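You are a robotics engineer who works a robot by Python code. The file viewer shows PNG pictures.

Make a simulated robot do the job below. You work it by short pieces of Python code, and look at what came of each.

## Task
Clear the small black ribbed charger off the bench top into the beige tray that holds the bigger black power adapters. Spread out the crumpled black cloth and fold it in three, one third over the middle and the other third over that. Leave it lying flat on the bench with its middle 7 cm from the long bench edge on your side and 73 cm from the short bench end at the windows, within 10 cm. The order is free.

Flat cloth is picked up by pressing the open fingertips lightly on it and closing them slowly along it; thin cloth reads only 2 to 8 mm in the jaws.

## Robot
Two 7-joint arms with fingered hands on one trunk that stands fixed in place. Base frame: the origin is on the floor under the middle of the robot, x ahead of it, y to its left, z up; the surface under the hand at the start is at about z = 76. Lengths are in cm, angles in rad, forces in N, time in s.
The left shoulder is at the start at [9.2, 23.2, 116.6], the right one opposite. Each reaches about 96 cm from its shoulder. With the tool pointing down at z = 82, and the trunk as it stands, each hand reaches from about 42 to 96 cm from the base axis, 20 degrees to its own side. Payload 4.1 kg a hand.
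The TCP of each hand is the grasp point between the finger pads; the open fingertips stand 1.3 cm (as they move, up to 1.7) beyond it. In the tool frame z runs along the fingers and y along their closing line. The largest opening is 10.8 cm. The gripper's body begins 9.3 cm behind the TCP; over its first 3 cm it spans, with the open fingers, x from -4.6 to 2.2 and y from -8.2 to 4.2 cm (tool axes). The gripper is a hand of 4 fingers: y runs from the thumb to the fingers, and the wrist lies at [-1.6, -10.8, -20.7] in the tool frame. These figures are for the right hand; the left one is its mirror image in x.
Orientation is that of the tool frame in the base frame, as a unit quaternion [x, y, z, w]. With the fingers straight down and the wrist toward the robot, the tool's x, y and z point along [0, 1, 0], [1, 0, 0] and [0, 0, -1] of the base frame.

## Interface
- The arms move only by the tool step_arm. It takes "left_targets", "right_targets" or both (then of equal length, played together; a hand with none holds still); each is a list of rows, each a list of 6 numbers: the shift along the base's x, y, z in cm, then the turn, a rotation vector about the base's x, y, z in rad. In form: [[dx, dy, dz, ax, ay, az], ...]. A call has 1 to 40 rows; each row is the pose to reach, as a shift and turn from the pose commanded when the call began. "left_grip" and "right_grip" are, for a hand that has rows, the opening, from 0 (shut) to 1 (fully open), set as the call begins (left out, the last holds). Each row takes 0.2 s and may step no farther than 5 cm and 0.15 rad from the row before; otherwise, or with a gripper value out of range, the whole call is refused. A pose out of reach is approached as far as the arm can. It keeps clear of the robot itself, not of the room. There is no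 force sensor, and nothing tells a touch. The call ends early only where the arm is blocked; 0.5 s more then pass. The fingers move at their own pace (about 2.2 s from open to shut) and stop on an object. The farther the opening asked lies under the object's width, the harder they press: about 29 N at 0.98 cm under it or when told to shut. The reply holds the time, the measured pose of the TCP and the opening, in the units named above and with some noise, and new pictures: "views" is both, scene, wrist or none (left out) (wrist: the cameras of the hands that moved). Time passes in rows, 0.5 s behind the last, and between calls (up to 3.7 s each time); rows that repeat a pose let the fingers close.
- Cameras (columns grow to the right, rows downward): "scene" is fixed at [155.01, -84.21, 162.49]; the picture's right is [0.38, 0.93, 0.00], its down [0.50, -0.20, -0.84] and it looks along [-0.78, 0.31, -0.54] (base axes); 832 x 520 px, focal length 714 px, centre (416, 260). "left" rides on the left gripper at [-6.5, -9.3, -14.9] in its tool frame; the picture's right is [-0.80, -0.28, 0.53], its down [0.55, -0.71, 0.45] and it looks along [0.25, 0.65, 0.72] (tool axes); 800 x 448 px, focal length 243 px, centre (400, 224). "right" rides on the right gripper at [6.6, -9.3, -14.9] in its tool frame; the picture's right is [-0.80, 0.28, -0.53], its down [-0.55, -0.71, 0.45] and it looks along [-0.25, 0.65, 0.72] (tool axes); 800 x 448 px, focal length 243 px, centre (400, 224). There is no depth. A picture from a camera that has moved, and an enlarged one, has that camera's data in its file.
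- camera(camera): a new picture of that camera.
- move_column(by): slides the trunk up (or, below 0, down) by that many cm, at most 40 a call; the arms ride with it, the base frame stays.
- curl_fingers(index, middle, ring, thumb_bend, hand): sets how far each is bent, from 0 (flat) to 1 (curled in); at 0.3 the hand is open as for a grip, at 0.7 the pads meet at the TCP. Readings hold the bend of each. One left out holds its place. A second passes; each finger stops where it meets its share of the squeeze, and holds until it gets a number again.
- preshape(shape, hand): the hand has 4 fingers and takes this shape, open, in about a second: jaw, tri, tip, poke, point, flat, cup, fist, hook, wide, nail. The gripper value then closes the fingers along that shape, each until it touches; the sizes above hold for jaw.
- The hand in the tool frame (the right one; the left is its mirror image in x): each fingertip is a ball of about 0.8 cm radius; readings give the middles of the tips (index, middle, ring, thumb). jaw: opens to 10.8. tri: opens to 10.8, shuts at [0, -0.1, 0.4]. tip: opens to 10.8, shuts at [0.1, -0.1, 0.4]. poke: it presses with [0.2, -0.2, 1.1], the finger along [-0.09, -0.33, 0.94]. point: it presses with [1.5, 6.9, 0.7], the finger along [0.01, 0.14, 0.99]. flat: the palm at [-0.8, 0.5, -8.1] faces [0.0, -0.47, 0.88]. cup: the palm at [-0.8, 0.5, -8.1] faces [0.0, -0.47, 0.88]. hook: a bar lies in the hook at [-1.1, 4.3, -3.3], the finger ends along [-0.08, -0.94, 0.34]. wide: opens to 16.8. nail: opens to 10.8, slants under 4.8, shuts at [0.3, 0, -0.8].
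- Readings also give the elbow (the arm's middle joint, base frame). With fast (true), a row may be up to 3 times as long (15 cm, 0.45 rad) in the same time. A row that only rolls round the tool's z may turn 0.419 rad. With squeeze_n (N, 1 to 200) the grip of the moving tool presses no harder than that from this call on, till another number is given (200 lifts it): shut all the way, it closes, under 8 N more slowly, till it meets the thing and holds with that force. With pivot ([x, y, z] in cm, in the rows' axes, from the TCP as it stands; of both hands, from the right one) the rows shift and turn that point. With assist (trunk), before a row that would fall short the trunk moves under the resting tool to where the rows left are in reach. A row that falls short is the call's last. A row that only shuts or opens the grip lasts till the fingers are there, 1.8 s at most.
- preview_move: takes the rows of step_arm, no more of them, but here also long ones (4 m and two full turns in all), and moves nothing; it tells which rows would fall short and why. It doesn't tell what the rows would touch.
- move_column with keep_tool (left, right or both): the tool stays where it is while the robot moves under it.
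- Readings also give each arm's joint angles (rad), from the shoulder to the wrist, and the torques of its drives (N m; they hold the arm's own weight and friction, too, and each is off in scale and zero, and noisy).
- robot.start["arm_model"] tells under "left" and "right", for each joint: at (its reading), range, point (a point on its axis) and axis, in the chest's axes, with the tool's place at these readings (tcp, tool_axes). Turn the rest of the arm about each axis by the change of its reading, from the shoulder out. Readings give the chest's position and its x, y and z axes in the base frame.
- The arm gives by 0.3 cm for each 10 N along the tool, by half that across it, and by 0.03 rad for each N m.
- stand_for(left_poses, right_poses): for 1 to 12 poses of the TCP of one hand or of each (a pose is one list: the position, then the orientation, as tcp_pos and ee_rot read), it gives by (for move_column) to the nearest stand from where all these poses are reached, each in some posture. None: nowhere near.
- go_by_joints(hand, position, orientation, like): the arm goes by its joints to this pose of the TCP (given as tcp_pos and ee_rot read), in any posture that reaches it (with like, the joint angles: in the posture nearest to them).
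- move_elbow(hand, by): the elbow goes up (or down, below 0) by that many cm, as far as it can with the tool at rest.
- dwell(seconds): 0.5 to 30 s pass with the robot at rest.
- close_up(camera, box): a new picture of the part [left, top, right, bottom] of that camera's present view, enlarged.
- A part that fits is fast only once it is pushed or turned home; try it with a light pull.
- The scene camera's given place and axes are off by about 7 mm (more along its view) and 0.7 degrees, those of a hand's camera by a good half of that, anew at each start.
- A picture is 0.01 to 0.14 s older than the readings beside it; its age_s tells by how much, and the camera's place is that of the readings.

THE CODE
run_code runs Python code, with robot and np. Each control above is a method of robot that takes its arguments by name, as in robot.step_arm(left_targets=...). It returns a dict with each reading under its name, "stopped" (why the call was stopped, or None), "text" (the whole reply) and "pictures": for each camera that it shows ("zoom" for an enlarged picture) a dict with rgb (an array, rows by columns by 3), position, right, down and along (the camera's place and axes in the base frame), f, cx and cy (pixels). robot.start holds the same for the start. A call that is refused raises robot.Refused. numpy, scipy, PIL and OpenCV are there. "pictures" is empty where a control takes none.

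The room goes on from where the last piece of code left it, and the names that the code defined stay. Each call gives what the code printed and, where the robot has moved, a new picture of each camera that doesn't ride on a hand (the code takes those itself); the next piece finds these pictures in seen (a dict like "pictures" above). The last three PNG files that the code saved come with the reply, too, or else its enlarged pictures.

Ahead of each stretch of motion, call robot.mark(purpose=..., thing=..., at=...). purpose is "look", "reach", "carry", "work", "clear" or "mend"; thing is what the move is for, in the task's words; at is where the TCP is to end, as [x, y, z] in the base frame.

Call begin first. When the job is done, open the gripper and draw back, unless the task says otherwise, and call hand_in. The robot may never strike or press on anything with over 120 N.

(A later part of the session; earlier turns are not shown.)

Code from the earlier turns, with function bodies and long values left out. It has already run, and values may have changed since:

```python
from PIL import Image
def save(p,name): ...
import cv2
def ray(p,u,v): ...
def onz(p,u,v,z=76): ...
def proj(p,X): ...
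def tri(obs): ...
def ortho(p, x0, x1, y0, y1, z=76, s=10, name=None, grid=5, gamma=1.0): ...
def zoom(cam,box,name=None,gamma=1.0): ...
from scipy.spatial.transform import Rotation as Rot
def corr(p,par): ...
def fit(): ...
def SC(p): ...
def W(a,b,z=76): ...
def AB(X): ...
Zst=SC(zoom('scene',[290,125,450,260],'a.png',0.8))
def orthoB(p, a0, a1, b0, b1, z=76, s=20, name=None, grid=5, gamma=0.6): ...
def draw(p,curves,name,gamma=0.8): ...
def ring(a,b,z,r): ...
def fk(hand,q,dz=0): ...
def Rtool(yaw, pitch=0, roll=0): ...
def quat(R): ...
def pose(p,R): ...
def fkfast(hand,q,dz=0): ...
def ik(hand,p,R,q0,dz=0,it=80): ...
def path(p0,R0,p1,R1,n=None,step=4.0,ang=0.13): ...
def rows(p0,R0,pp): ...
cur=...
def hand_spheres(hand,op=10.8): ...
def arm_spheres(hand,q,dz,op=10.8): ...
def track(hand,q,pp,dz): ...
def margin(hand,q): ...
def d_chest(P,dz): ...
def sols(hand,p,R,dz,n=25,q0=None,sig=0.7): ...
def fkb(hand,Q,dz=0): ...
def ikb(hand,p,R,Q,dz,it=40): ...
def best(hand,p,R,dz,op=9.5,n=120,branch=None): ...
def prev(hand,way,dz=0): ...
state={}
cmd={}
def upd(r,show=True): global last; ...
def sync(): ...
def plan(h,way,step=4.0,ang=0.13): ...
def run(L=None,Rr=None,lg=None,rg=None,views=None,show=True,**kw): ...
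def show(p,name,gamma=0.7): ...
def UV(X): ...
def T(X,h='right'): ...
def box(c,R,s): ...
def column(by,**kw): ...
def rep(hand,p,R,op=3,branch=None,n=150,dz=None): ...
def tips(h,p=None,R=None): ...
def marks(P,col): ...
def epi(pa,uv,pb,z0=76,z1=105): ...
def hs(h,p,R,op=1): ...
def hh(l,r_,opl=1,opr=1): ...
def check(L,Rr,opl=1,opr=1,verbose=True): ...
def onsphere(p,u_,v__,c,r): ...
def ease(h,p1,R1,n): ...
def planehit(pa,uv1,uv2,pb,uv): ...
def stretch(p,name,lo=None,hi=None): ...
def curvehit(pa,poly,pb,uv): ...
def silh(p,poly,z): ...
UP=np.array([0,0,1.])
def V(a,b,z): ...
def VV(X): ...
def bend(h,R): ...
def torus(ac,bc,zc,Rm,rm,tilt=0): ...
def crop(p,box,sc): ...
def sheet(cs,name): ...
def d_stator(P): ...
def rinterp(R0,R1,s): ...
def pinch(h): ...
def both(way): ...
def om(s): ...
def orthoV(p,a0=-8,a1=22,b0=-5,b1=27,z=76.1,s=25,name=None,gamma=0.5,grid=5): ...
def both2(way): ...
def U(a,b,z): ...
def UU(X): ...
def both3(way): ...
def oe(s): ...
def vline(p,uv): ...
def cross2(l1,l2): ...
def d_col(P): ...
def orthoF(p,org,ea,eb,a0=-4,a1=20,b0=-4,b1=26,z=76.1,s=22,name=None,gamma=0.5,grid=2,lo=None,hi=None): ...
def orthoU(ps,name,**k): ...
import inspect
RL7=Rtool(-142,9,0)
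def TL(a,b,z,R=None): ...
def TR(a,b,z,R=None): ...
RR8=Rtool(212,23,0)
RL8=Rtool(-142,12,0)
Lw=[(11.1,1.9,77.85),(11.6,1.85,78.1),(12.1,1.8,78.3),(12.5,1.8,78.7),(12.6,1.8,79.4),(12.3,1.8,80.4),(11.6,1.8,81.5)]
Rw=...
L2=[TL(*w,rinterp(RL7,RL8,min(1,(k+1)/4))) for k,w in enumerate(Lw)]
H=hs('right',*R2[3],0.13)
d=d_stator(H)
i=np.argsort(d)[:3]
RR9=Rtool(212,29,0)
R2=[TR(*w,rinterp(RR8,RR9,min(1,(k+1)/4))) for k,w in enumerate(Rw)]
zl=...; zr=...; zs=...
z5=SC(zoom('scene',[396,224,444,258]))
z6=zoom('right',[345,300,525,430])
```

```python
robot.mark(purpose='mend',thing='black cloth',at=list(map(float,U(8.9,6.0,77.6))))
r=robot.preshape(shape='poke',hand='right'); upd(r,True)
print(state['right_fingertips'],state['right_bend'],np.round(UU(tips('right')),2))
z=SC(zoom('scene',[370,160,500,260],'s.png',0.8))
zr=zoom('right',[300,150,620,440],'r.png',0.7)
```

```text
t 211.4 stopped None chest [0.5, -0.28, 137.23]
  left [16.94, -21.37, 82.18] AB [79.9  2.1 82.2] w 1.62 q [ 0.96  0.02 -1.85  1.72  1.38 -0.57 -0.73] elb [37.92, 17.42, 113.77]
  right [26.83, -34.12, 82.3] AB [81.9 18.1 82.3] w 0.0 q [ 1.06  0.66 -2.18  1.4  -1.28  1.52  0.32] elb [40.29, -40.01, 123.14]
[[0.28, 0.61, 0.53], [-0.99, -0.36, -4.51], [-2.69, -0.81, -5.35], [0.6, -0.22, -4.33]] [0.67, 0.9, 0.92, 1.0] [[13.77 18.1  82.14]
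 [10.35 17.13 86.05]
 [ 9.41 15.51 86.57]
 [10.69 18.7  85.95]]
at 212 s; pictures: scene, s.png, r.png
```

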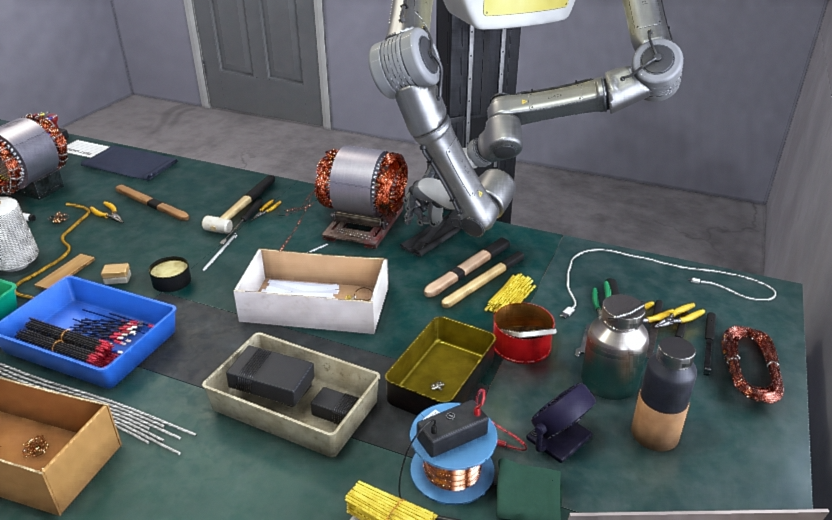

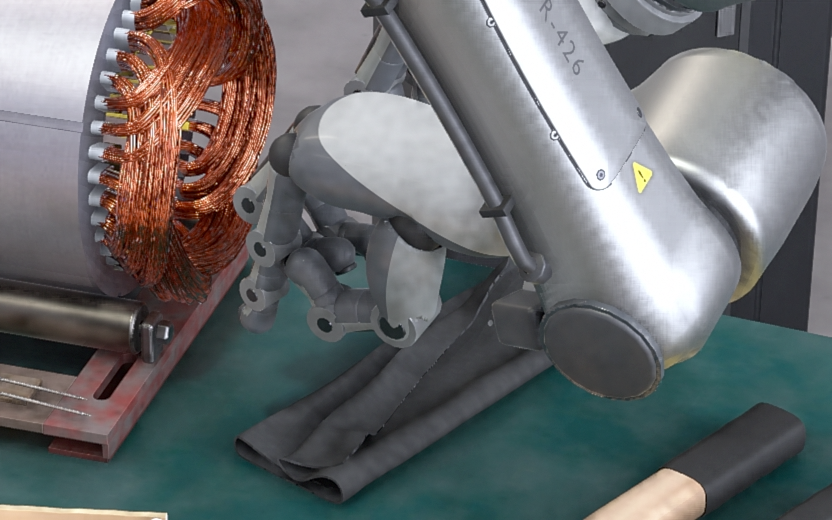

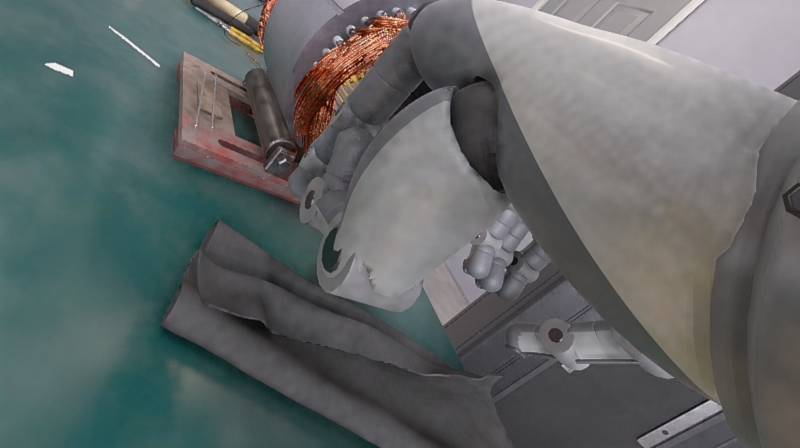

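```python
now=robot.camera(camera='scene')['pictures']['scene']
s0=robot.start['pictures']['scene']
def cr(p,b,s=6): 
    im=np.asarray(p['rgb']).astype('uint8')[b[1]:b[3],b[0]:b[2]]
    return cv2.resize(im,None,fx=s,fy=s,interpolation=cv2.INTER_CUBIC)
b=[255,135,425,265]
Image.fromarray(np.hstack([cr(s0,b,5),cr(now,b,5)])).save('cmp.png')
z=SC(zoom('scene',[255,135,455,260],'s.png',0.8))
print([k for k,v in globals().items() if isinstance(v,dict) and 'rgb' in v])
```

```text
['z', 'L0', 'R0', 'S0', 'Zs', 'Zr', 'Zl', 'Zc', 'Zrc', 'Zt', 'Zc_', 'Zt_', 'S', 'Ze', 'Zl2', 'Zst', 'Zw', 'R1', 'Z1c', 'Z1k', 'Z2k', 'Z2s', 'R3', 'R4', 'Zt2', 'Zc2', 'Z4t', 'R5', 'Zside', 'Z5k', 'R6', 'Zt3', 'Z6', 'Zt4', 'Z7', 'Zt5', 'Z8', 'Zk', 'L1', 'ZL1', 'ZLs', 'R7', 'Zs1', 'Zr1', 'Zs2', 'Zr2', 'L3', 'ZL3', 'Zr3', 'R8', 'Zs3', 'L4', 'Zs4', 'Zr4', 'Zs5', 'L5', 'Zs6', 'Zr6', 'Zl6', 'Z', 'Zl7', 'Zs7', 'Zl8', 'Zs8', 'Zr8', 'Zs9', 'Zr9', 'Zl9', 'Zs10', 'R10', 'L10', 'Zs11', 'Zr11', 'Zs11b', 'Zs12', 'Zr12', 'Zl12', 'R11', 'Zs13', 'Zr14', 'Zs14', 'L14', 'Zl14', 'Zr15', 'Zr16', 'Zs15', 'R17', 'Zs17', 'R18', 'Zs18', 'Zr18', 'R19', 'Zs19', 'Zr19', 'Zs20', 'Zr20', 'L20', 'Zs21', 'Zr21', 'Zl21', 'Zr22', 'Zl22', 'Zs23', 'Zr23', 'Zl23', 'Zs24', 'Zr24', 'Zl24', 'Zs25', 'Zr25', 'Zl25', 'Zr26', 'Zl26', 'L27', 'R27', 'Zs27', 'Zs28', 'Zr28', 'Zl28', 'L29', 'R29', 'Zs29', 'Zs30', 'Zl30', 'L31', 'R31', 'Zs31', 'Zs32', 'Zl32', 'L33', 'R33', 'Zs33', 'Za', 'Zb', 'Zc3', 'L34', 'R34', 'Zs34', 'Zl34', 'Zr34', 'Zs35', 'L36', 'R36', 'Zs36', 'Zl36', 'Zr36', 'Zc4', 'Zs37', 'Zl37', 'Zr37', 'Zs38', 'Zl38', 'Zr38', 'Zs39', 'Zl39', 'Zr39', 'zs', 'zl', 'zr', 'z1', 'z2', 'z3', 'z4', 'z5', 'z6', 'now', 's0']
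at 212 s; pictures: cmp.png, s.png
```

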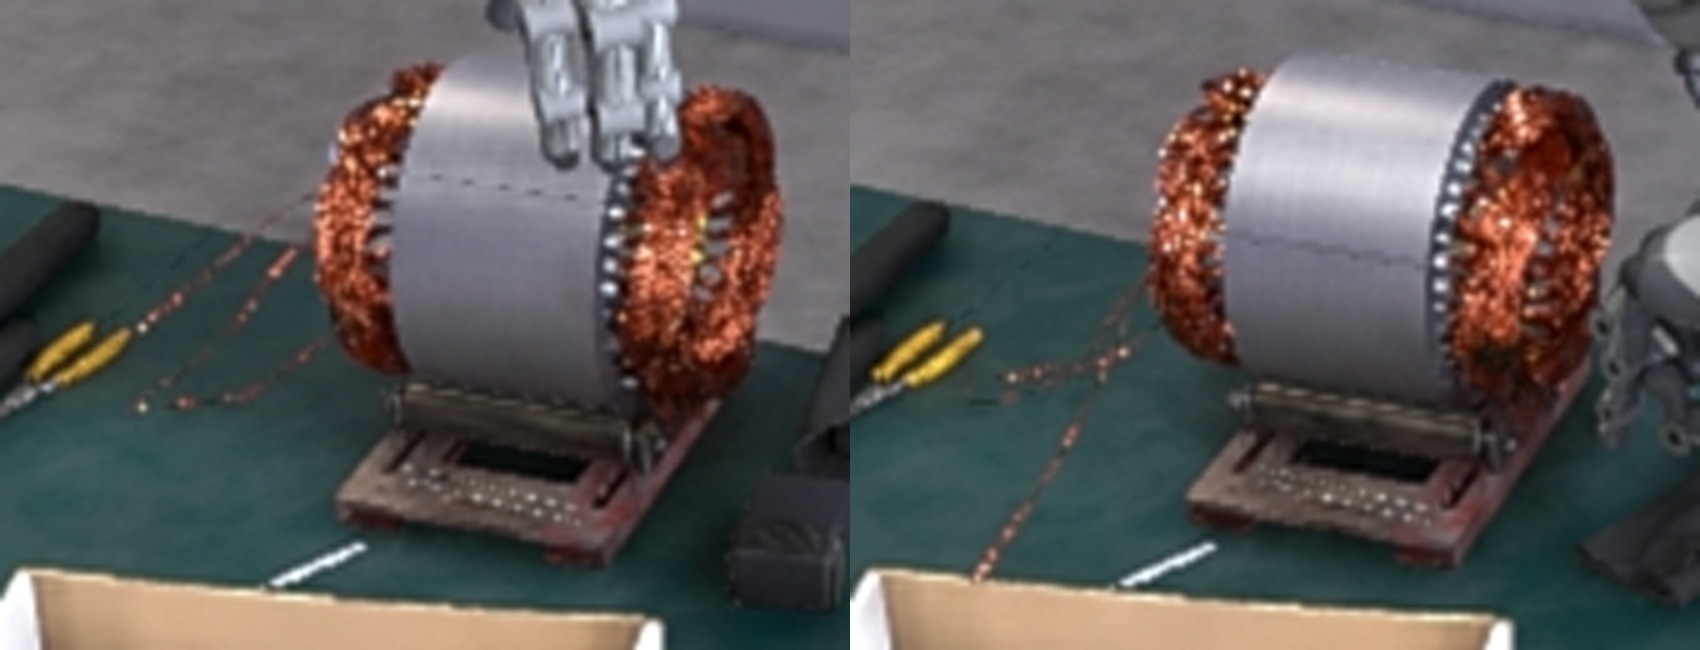

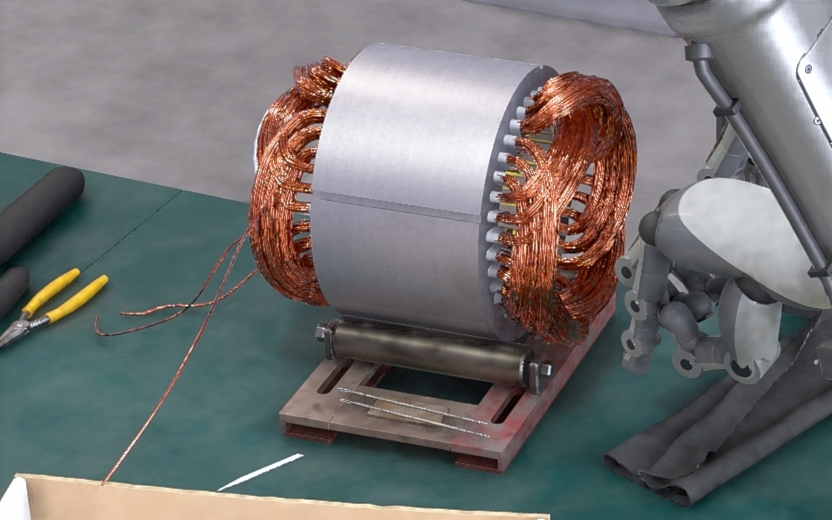

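```python
for k in ['Zst','Zw','Zs','Zc','Zt','Ze','Zside','Zk','Za','Zb','Zc3','Zc4']:
    p=globals()[k]; print(k,np.round(p['position'],1),round(p['f']),round(p['cx']),round(p['cy']),np.asarray(p['rgb']).shape)
Image.fromarray(np.asarray(Zst['rgb']).astype('uint8')).save('old.png')
k=Zst['f']/714; bx=[416-Zst['cx']/k,260-Zst['cy']/k]; bx=[bx[0],bx[1],bx[0]+832/k,bx[1]+520/k]; print(bx)
zn=SC(zoom('scene',[int(round(x)) for x in bx],'new.png'))
```

```text
Zst [155.1 -84.3 162.4] 2752 593 520 (520, 832, 3)
Zw [155.1 -84.3 162.4] 2286 339 324 (520, 832, 3)
Zs [155.  -84.2 162.5] 2476 21 173 (520, 832, 3)
Zc [155.  -84.2 162.5] 4643 292 488 (520, 832, 3)
Zt [155.  -84.2 162.5] 2476 836 -173 (520, 832, 3)
Ze [155.  -84.2 162.5] 4127 -1572 116 (520, 832, 3)
Zside [155.1 -84.3 162.4] 2322 322 455 (520, 832, 3)
Zk [155.1 -84.3 162.4] 5628 195 567 (520, 832, 3)
Za [ 43.4 -34.4  96.6] 1281 -398 -469 (448, 800, 3)
Zb [26.4 -1.4 97.4] 1210 52 95 (448, 800, 3)
Zc3 [ 43.4 -34.4  96.6] 1281 400 -5 (448, 800, 3)
Zc4 [ 48.9 -27.1  97.4] 1556 -304 -454 (448, 800, 3)
[262.06767217881156, 125.06269307650373, 477.96736325640563, 260.0]
at 212 s; pictures: old.png, new.png
```

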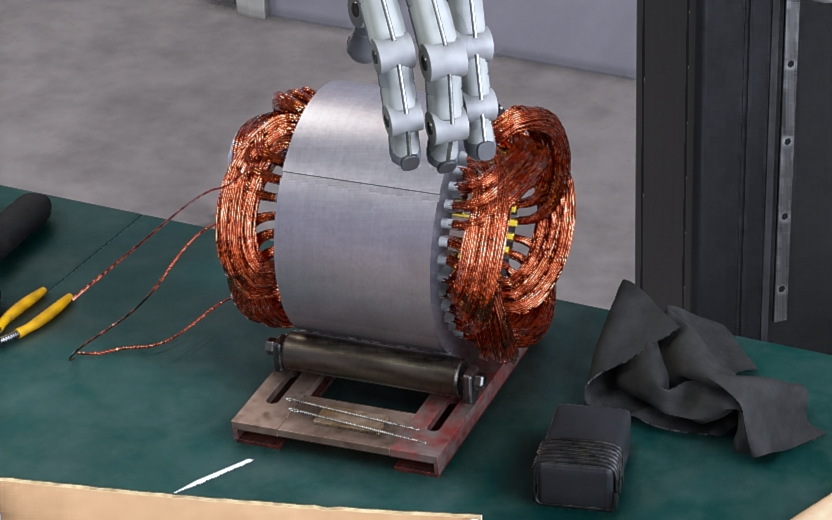

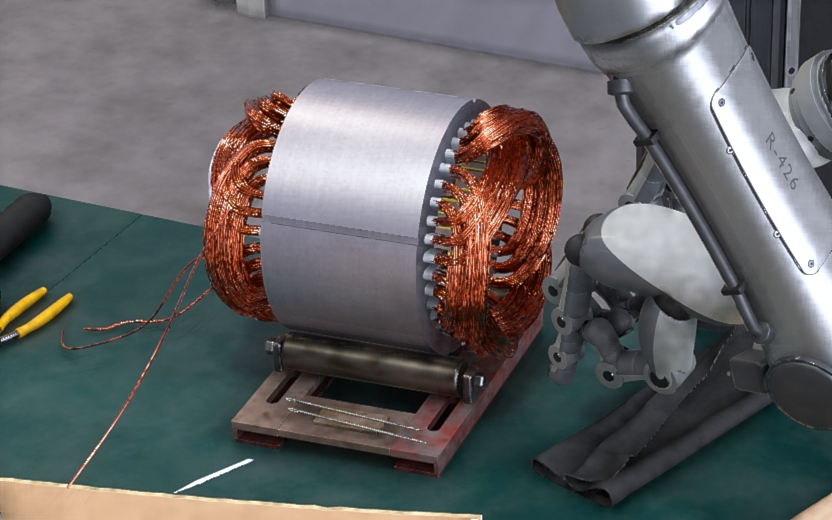

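```python
c0=W(96,11.1+0.08*7.2,86.3); ax=W(97,11.1+0.08*8.2,86.3)-c0; ax/=np.linalg.norm(ax)
def cylhit(p,u,v,R):
    o=np.array(p['position'])-c0; d=ray(p,u,v); o2=o-ax*(o@ax); d2=d-ax*(d@ax)
    A_=d2@d2;B_=2*o2@d2;C_=o2@o2-R*R; t=(-B_-np.sqrt(B_*B_-4*A_*C_))/(2*A_); X=o+t*d
    eb=np.cross(UP,ax); eb*=np.sign(eb@(W(0,1,0)-W(0,0,0)))
    return round(X@ax,2),round(np.degrees(np.arctan2(X[2],X@eb)),1)
for R_ in (8.0,8.5):
    print(R_,'old',cylhit(Zst,283,172,R_),cylhit(Zst,438,194,R_),'new',cylhit(zn,262,220,R_),cylhit(zn,417,241,R_))
def resid(uo,un,deg,sh=0.85):
    sgn=np.sign(np.cross(W(0,1,0)-W(0,0,0),UP)@ax)   # +deg raises the +b side
    Q=Rot.from_rotvec(ax*np.radians(deg)*sgn).as_matrix()
    o1=Q@(np.array(Zst['position'])-c0)+c0+ax*sh; d1=Q@ray(Zst,*uo); o2=np.array(zn['position']); d2=ray(zn,*un)
    t=np.linalg.lstsq(np.c_[d1,-d2],o2-o1,rcond=None)[0]; P1=o1+t[0]*d1;P2=o2+t[1]*d2; X=(P1+P2)/2; v=X-c0
    return round(np.linalg.norm(P1-P2),2),np.round(AB(X),1).tolist(),round(np.linalg.norm(v-ax*(v@ax)),1)
for deg in (-22,-112,68):
    print('deg',deg)
    for no,uo in dict(A=(75,300),B=(70,358),C=(78,353)).items():
        for nn,un in dict(n1=(70,487),n2=(63,332),n3=(85,328)).items():
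            x=resid(uo,un,deg)
            if x[0]<1.0: print('  ',no,nn,x)
Image.fromarray(np.vstack([np.hstack([np.asarray(globals()[k]['rgb']).astype('uint8') for k in row]) for row in (['R0','R1'],['R3','R8'])])).save('olds.png')
```

```text
8.0 old (np.float64(4.41), np.float64(42.3)) (np.float64(-5.21), np.float64(42.9)) new (np.float64(5.23), np.float64(21.2)) (np.float64(-4.43), np.float64(22.5))
8.5 old (np.float64(4.2), np.float64(41.5)) (np.float64(-5.4), np.float64(42.0)) new (np.float64(5.02), np.float64(21.7)) (np.float64(-4.62), np.float64(22.9))
deg -22
   A n1 (np.float64(0.2), [100.8, 41.0, 83.3], np.float64(29.0))
   A n3 (np.float64(0.11), [113.4, 20.1, 79.5], np.float64(9.8))
   B n1 (np.float64(0.67), [104.5, 35.5, 79.2], np.float64(24.2))
   B n3 (np.float64(0.42), [118.6, 12.4, 74.4], np.float64(12.0))
   C n3 (np.float64(0.83), [117.7, 13.2, 75.0], np.float64(11.3))
deg -112
deg 68
at 212 s; pictures: olds.png
```

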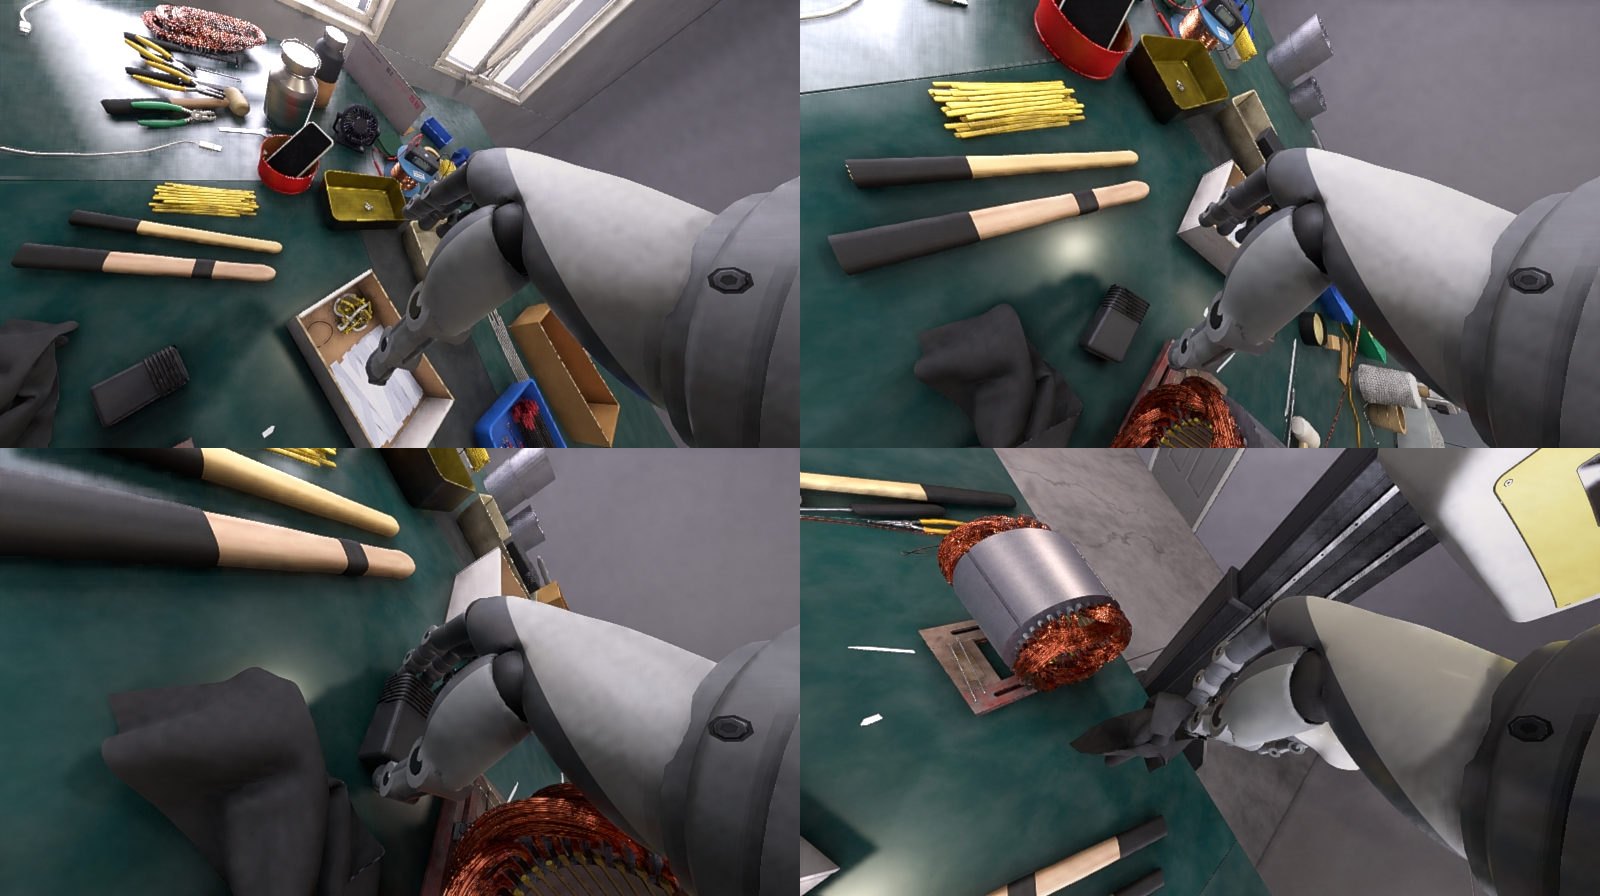

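```python
def hs_poke(p,R):
    S_=[(0.28,0.61,0.53,0.85),(0.5,1.5,-1.7,1.0),(0.7,2.7,-4.4,1.1),(1,3.5,-7,1.1),(1.2,3.3,-9.5,1.3)]
    for x in (-1.1,-3.1): S_+=[(x,4.2,-4.3,1.1),(x,2.0,-3,1.0),(x,3.9,-7,1.1),(x,3.3,-9.5,1.3)]
    S_+=[(0.6,-0.22,-4.33,0.85),(0.3,-1.5,-2.5,1.0),(0,-4.3,-4.0,1.3),(-0.5,-5.5,-8.5,1.6)]
    S_=np.vstack([np.array(S_),hand_spheres('right',0)[-10:]])
    return np.c_[S_[:,:3]@R.T+p,S_[:,3]]
z=SC(zoom('scene',[385,175,465,245]))
H=hs_poke(*cur['right']); im=np.ascontiguousarray(np.asarray(z['rgb']).astype('uint8'))
for s_ in H[:17]:
    uv=proj(z,s_[:3]); rr=z['f']*s_[3]/((s_[:3]-z['position'])@np.array(z['along'])); cv2.circle(im,(int(uv[0]),int(uv[1])),int(rr),(0,255,255),1)
Image.fromarray(im).save('s.png')
print('now',d_stator(H).min())
```

```text
now 1.855497784228206
at 212 s; pictures: s.png
```

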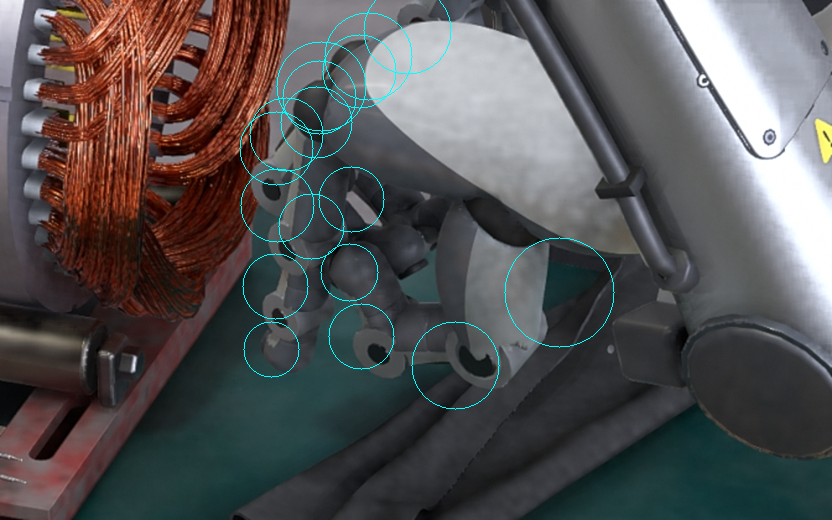

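```python
tp=np.array([0.28,0.61,0.53]); RP=Rtool(212,27,0)
def TP(a,b,z,R=None): R=RP if R is None else R; return (U(a,b,z)-R@tp,R)
Rw=[(13.0,17.7,82.2),(11.9,16.4,82.2),(10.7,14.3,82.1),(9.7,11.6,81.7),(9.1,9.0,81.0),(8.8,7.0,80.1),(8.7,5.9,79.0),(8.7,5.6,78.0),(8.7,5.6,77.3)]
R2=[TP(*w,rinterp(RR9,RP,min(1,(k+1)/4))) for k,w in enumerate(Rw)]
RLe=Rtool(-142,8,0)
L2=ease('left',U(7,-10,91),RLe,7)
def check2(L,Rr,opl=0.15):
    n=max(len(L),len(Rr)); L=L+[L[-1]]*(n-len(L)); Rr=Rr+[Rr[-1]]*(n-len(Rr))
    g=[]
    for a_,b_ in zip(L,Rr):
        A_=hs('left',*a_,opl);B_=hs_poke(*b_); g.append((np.linalg.norm(A_[:,None,:3]-B_[None,:,:3],axis=2)-A_[:,None,3]-B_[None,:,3]).min())
    print('gap',np.round(g,1)); print('statR',np.round([d_stator(hs_poke(*b_)).min() for b_ in Rr],1)); print('statL',np.round([d_stator(hs('left',*a_,8)).min() for a_ in L],1))
    print('lowest other',np.round([(hs_poke(*b_)[2:,2]-hs_poke(*b_)[2:,3]).min() for b_ in Rr],1))
    t=robot.preview_move(left_targets=rows(*cmd['left'],L),right_targets=rows(*cmd['right'],Rr))['text']; print([x for x in t.split('\n') if 'fingertips' not in x]); return 'short' not in t
Pw=[(9.2,6.1,77.3),(9.8,6.9,77.3),(10.3,7.9,77.3),(10.8,9.1,77.3),(11.2,10.5,77.3),(11.5,12,77.3),(11.8,13.5,77.3),(12.0,15,77.3),(12.2,16.5,77.3),(12.5,18,77.3),(12.8,19.4,77.35),(13.1,20.8,77.5),(13.3,22,78.0)]
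R3_=[TP(*w) for w in Pw]
ok=check2(L2,R2+R3_); print(L2[-1][0])
```

```text
gap [ 6.2  6.8  7.6  8.7  8.7  8.3  7.8  7.7  7.9  8.2  8.8  9.7 10.8 12.1
 13.5 15.  16.4 17.9 19.4 20.8 22.2 23.2]
statR [2.6 4.  5.9 7.8 8.5 8.9 9.2 9.3 9.4 8.7 7.9 7.2 6.6 6.  5.5 4.9 4.2 3.5
 2.9 2.6 2.4 2.3]
statL [ 1.7  3.5  6.2  9.4 12.3 14.4 15.1 15.1 15.1 15.1 15.1 15.1 15.1 15.1
 15.1 15.1 15.1 15.1 15.1 15.1 15.1 15.1]
lowest other [82.5 82.6 82.6 82.2 81.5 80.6 79.5 78.5 77.8 77.8 77.8 77.8 77.8 77.8
 77.8 77.8 77.8 77.8 77.8 77.9 78.  78.5]
['every row is in reach']
[14.80934918 -8.26432074 91.        ]
at 212 s; pictures: scene
```

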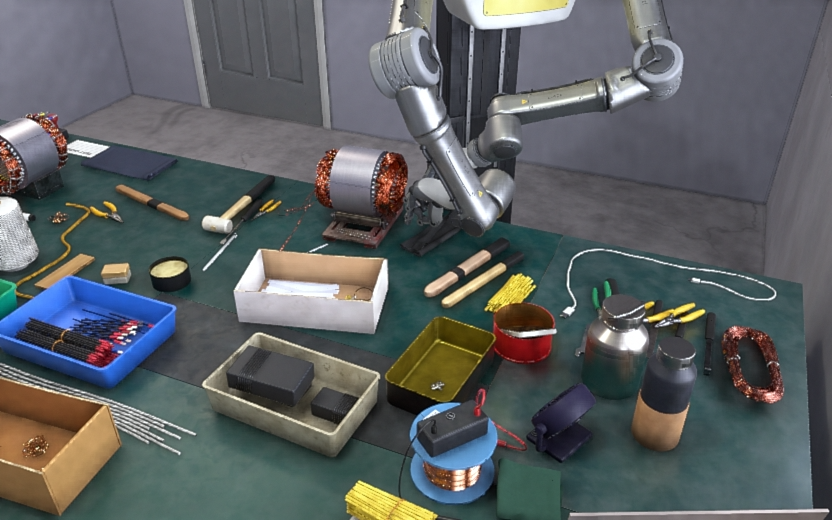

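```python
RP=Rtool(212,23,0)
R2=[TP(*w,rinterp(RR9,RP,min(1,max(0,k-1)/5))) for k,w in enumerate(Rw)]
R3_=[TP(*w,rinterp(RP,Rtool(212,26,0),max(0,k-6)/6)) for k,w in enumerate(Pw)]
if check2(L2,R2+R3_,8):
    robot.mark(purpose='mend',thing='black cloth',at=list(map(float,R2[-1][0])))
    r=run(L=L2,Rr=R2,lg=0.75)
    print(np.round(UU(tips('right')),2))
    zs=SC(zoom('scene',[390,200,490,265])); stretch(zs,'s1.png',30,150)
    zl=zoom('left',[250,200,520,420]); stretch(zl,'l.png',20,170)
    zr=zoom('right',[280,200,560,400]); stretch(zr,'r.png',20,170)
```

```text
gap [ 6.2  6.8  7.6  8.6  9.3  9.2  9.   8.9  9.1  9.4  9.8 10.5 11.4 12.6
 13.9 15.3 16.7 18.2 19.6 20.9 22.3 23.4]
statR [2.7 4.1 6.  7.8 8.3 8.6 8.9 9.  9.  8.4 7.6 6.8 6.2 5.6 5.1 4.5 3.8 3.2
 2.7 2.4 2.3 2.2]
statL [ 1.7  3.5  6.2  9.4 12.3 14.4 15.1 15.1 15.1 15.1 15.1 15.1 15.1 15.1
 15.1 15.1 15.1 15.1 15.1 15.1 15.1 15.1]
lowest other [82.5 82.5 82.5 82.3 81.7 80.9 80.  79.  78.3 78.3 78.3 78.3 78.3 78.3
 78.3 78.3 78.2 78.1 78.1 78.1 78.2 78.6]
['every row is in reach']
t 213.9 stopped None chest [0.5, -0.05, 137.21]
  left [14.85, -8.18, 91.22] AB [72.1 -8.7 91.2] w 8.48 q [ 0.97  0.36 -1.87  2.28  0.96 -0.74 -0.35] elb [40.06, 30.07, 116.34]
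  right [23.2, -21.05, 77.84] AB [75.3  6.3 77.8] w 0.0 q [ 0.99  0.42 -2.11  1.37 -1.29  1.43  0.55] elb [40.08, -32.45, 117.49]
  err left [0.04 0.08 0.22] [-0.001  0.004  0.001]
  err right [-0.14  0.05  0.29] [-0.002  0.004 -0.   ]
[[ 8.08  5.51 77.52]
 [ 5.61  4.44 82.26]
 [ 4.71  2.88 83.06]
 [ 5.94  6.02 81.67]]
at 214 s; pictures: scene, s1.png, l.png, r.png
```

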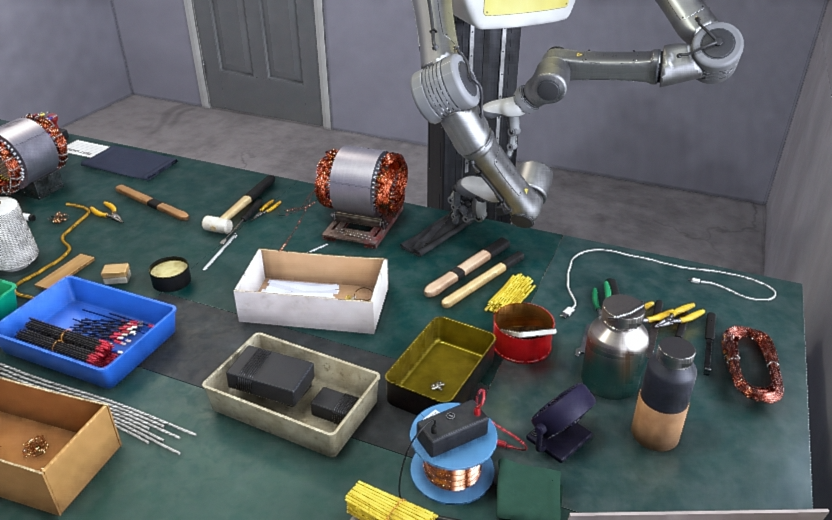

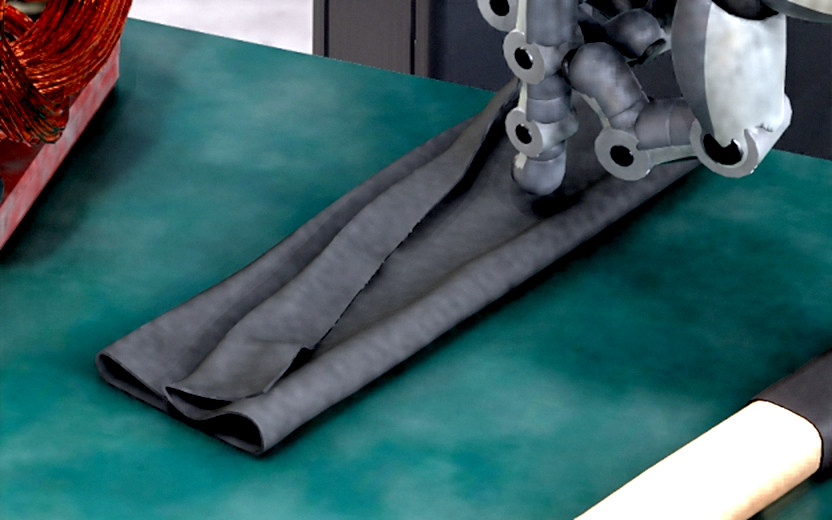

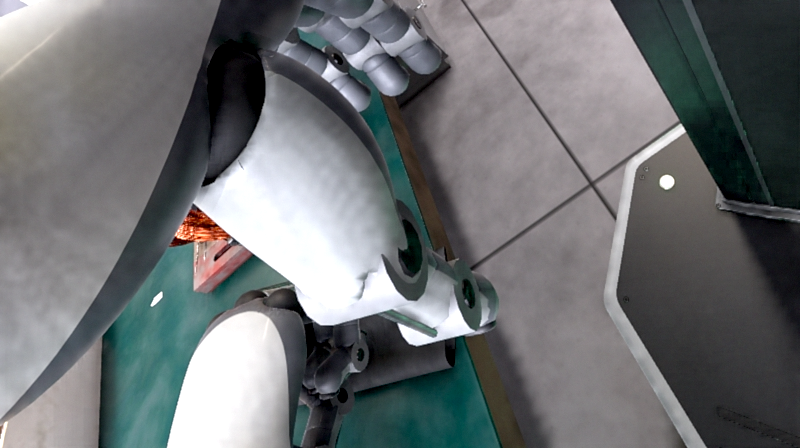

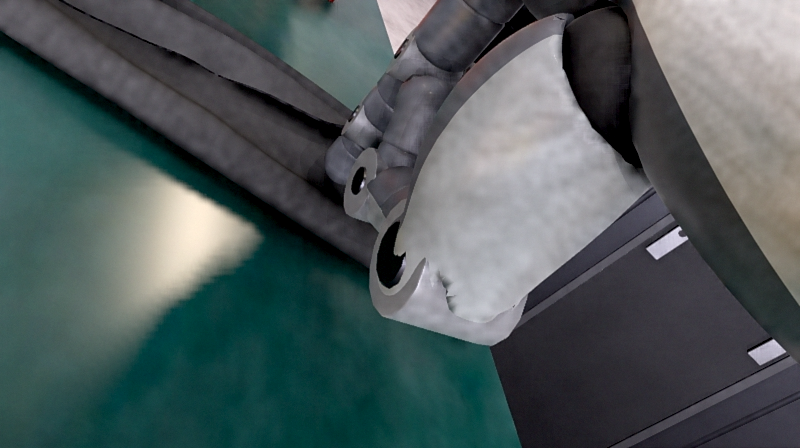

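```python
print(state['right_fingertips'][0]); tp=np.array([0.22,0.02,0.38])
Pw=[(8.9,5.4,77.25),(9.7,5.4,77.25),(10.4,5.8,77.3),(10.9,6.8,77.35),(11.2,8.0,77.35),(11.4,9.3,77.35),(11.6,10.6,77.35),(11.8,12,77.35)]
R3_=[TP(*w) for w in Pw]
if check2([cmd['left']],R3_,8):
    robot.mark(purpose='mend',thing='black cloth',at=list(map(float,R3_[-1][0])))
    r=run(Rr=R3_)
    print(np.round(UU(tips('right')),2))
    zs=SC(zoom('scene',[390,200,490,265])); stretch(zs,'s1.png',30,150)
    zl=zoom('left',[330,300,450,400]); stretch(zl,'l.png',20,170)
    zr=zoom('right',[300,200,580,400]); stretch(zr,'r.png',20,170)
```

```text
[0.26, -0.07, 0.32]
gap [ 8.6  8.3  8.4  9.  10.  11.2 12.4 13.7]
statR [8.3 7.5 6.7 5.9 5.4 5.  4.7 4.3]
statL [15.1 15.1 15.1 15.1 15.1 15.1 15.1 15.1]
lowest other [78.3 78.3 78.3 78.4 78.4 78.4 78.4 78.4]
['every row is in reach']
t 215.8 stopped None chest [0.38, -0.1, 137.24]
  left [14.74, -8.17, 91.15] AB [72.1 -8.8 91.2] w 8.48 q [ 0.97  0.36 -1.87  2.28  0.96 -0.74 -0.35] elb [40.06, 30.07, 116.34]
  right [24.02, -28.3, 77.88] AB [79.8 12.  77.9] w 0.0 q [ 0.99  0.57 -2.15  1.41 -1.34  1.4   0.46] elb [39.18, -37.24, 119.62]
  err right [-0.22  0.15  0.19] [ 0.003  0.005 -0.004]
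[[11.79 11.8  77.56]
 [ 9.33 10.75 82.31]
 [ 8.42  9.2  83.11]
 [ 9.66 12.32 81.71]]
at 216 s; pictures: scene, s1.png, l.png, r.png
```

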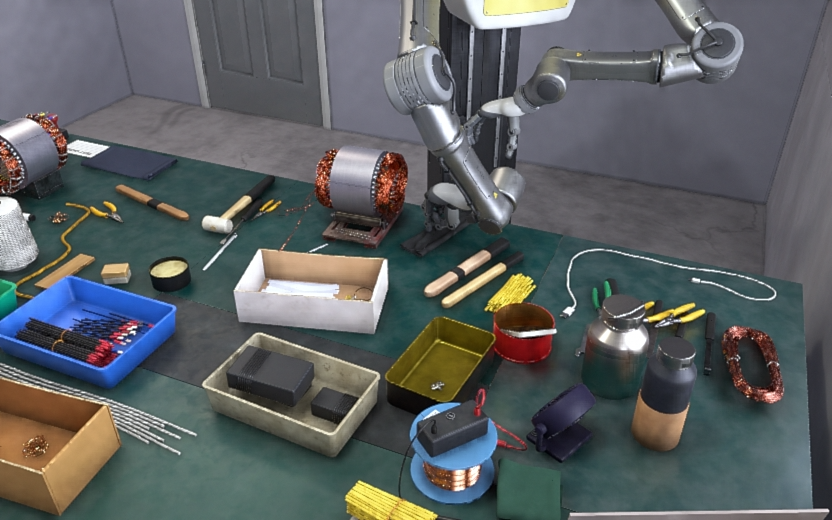

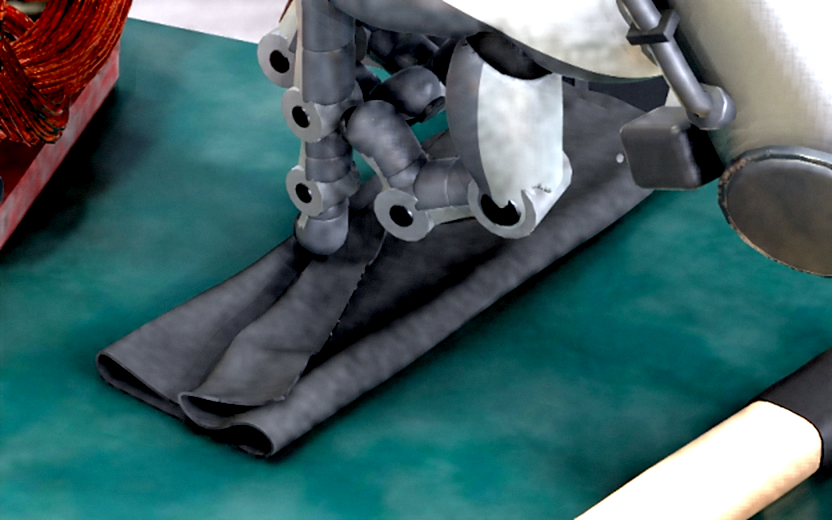

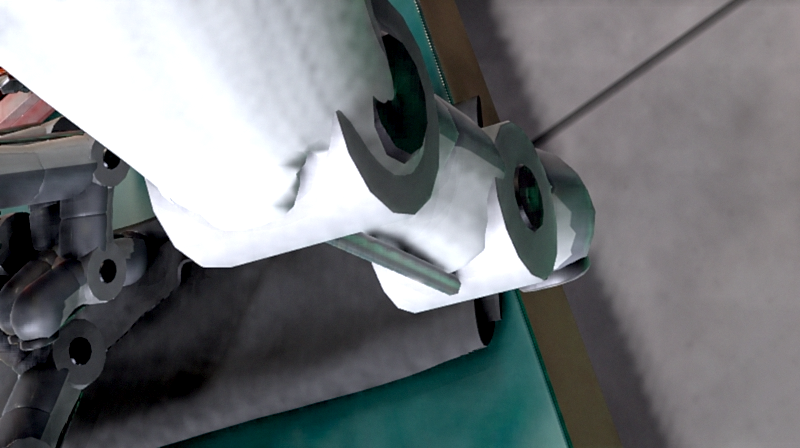

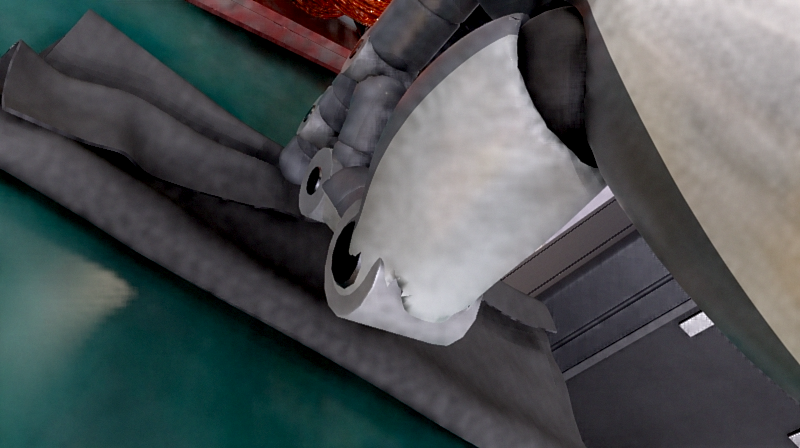

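```python
z5=SC(zoom('scene',[415,205,475,245])); stretch(z5,'s1.png',30,130)
z6=zoom('right',[440,300,540,400]); stretch(z6,'r3.png',15,120)
zr=zoom('right',[280,200,560,420]); zl=zoom('left',[300,300,450,420])
orthoU([zs,zl,zr],'o.png',a0=0,a1=20,z=76.6,s=26)
```

```text
at 216 s; pictures: s1.png, r3.png, o.png
```

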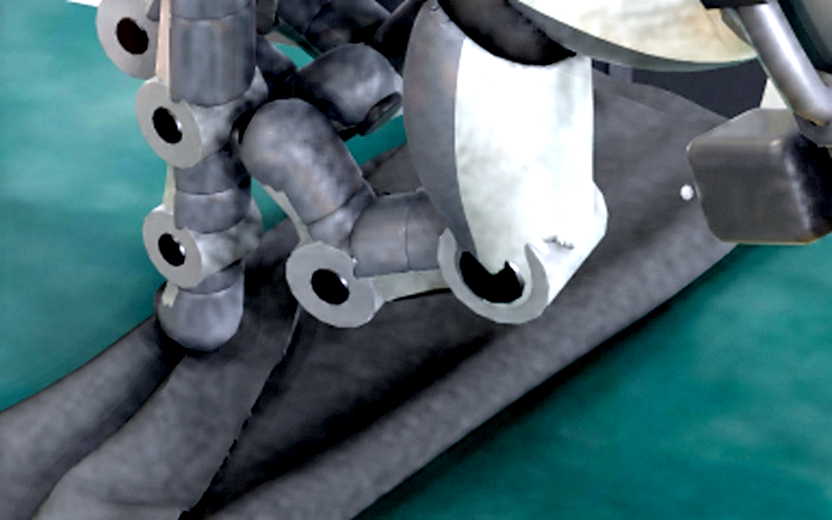

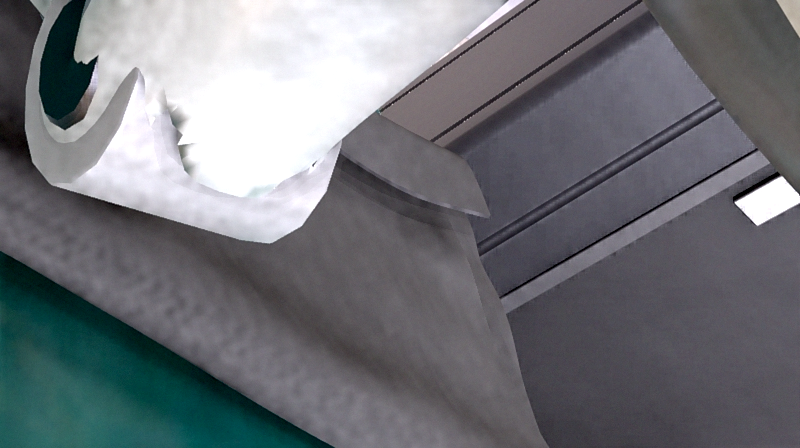

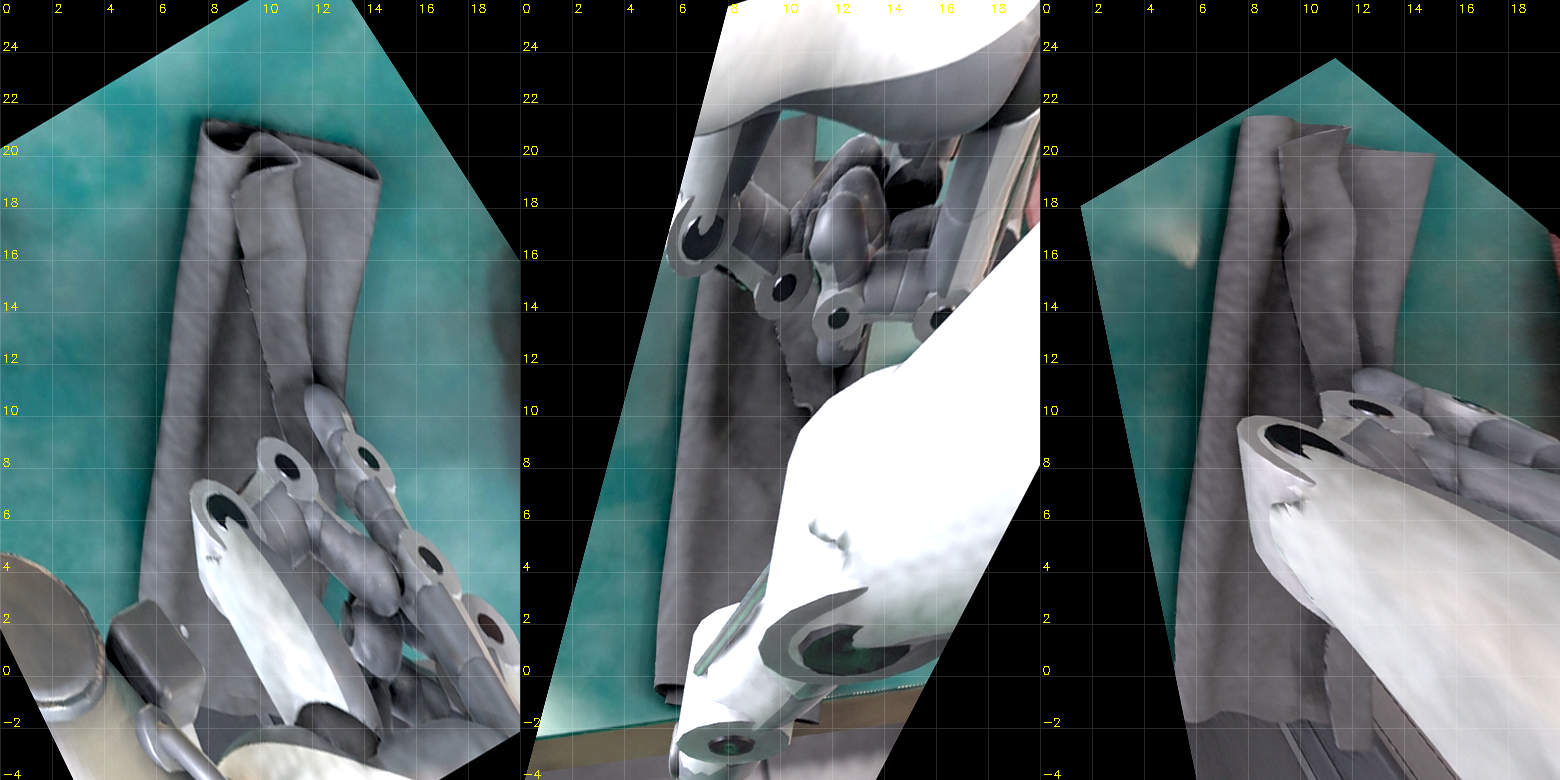

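```python
print('box corners',np.round(AB(onz(SC(now),375,332)),1),np.round(AB(onz(SC(now),388,258,85)),1),np.round(AB(onz(SC(now),258,249,85)),1))
RPk=Rtool(212,15,0)
Rr=[TP(12.1,11.9,78.0),TP(12.0,12.3,79.2),TP(11.2,13.6,81.2)]
p_,R_=Rr[-1]; pk=U(4,35,93)
for s_ in (0.08,0.2,0.34,0.48,0.62,0.76,0.88,0.96,1.0): Rr.append((p_+(pk-p_)*s_+UP*2.0*np.sin(np.pi*s_),rinterp(R_,RPk,s_)))
RL9=Rtool(-144,10,3)
L=ease('left',U(8.6,14.5,82.5),RL9,12)
ok=check2(L,Rr,4)
print(np.round(AB(pk),1))
```

```text
box corners [75.7 49.1 76. ] [78.3 37.  85. ] [104.   44.2  85. ]
gap [12.8 11.7 10.9  9.9  8.3  7.1  6.7  6.4  7.   7.6  8.1  8.6]
statR [ 4.3  4.7  5.2  4.5  4.5  6.   8.  10.5 13.2 15.5 17.1 17.9]
statL [14.8 13.6 11.9  9.8  7.7  6.1  5.   4.4  3.5  2.9  2.7  2.6]
lowest other [79.  80.2 82.2 83.7 85.8 88.  89.9 91.4 92.6 93.4 93.8 94. ]
['every row is in reach']
[75.5 36.3 93. ]
at 216 s; pictures: scene
```

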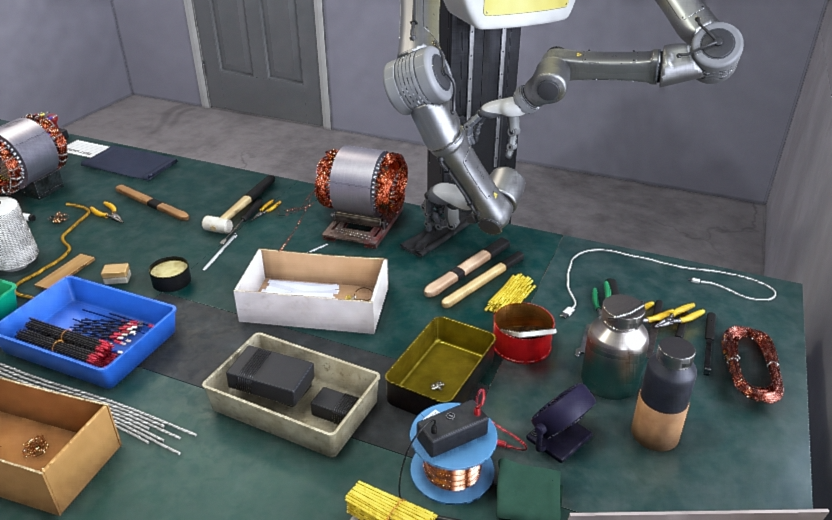

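```python
Rr=[TP(12.1,11.9,78.0),TP(12.0,12.3,79.2),TP(11.2,13.6,81.2)]
p_,R_=Rr[-1]; pk=U(1,33,99)
for s_ in (0.08,0.2,0.34,0.48,0.62,0.76,0.88,0.96,1.0): Rr.append((p_+(pk-p_)*s_,rinterp(R_,RPk,s_)))
L=ease('left',U(8.4,15.0,81.5),RL9,13)
print(np.round(proj(SC(now),hs_poke(pk,RPk)[[0,14,15,17,-3],:3])), np.round(proj(SC(now),np.array([U(8,21,76),U(14,20,76),U(11,-1,76)]))))
if check2(L,Rr,3):
    print(np.round([d_stator(hs('left',*a_,max(0.6,8.5-0.95*(k+1)))).min() for k,a_ in enumerate(L)],1))
    robot.mark(purpose='mend',thing='black cloth',at=list(map(float,L[-1][0])))
    r=run(L=L,Rr=Rr,lg=0.04)
    print(np.round(UU(tips('left')),2),state['left_fingertips'],state['left_bend'])
    zs=SC(zoom('scene',[390,200,490,265])); stretch(zs,'s1.png',30,150)
    zl=zoom('left',[330,200,610,420]); stretch(zl,'l.png',20,170)
    zr=robot.camera(camera='right')['pictures']['right']; Image.fromarray(np.asarray(zr['rgb']).astype('uint8')).save('r.png')
```

```text
[[417. 197.]
 [429. 190.]
 [444. 191.]
 [436. 140.]
 [505. 127.]] [[421. 258.]
 [401. 249.]
 [456. 213.]]
gap [12.8 11.9 11.3 10.4  9.   7.9  7.2  7.   7.2  8.2  9.   9.   8.7]
statR [ 4.3  4.7  5.2  4.8  5.2  7.   9.3 12.3 15.5 18.5 20.5 21.5 21.5]
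statL [14.8 13.8 12.3 10.4  8.4  6.7  5.5  5.   4.3  3.4  2.9  2.8  2.8]
lowest other [ 79.   80.2  82.2  83.7  85.8  88.3  90.8  93.3  95.8  97.9  99.3 100.
 100. ]
['every row is in reach']
[14.9 14.3 13.  11.4  9.7  8.3  7.4  6.8  6.1  5.5  5.3  5.2  5.1]
t 219.1 stopped None chest [0.63, -0.3, 137.34]
  left [28.62, -29.11, 81.48] AB [77.1 15.8 81.5] w 0.45 q [ 0.96 -0.23 -1.52  1.08  1.75 -0.98 -1.27] elb [34.54, 7.71, 114.49]
  right [45.37, -38.98, 99.28] AB [72.3 34.6 99.3] w 0.0 q [ 1.43  0.96 -2.08  1.44 -1.26  1.68  0.05] elb [40.15, -45.62, 139.62]
  err left [-0.12 -0.04 -0.02] [ 0.004  0.    -0.002]
  err right [-0.11  0.01  0.28] [-0.002  0.009 -0.004]
[[ 9.43 14.08 81.31]
 [ 9.56 15.88 81.25]
 [ 9.62 17.63 81.53]
 [ 7.5  14.89 80.97]] [[-0.85, 0.88, 0.37], [0.95, 0.98, 0.35], [2.68, 1.07, -0.02], [-0.06, -1.09, 0.33]] [0.69, 0.68, 0.68, 0.68]
at 219 s; pictures: scene, s1.png, l.png, r.png
```

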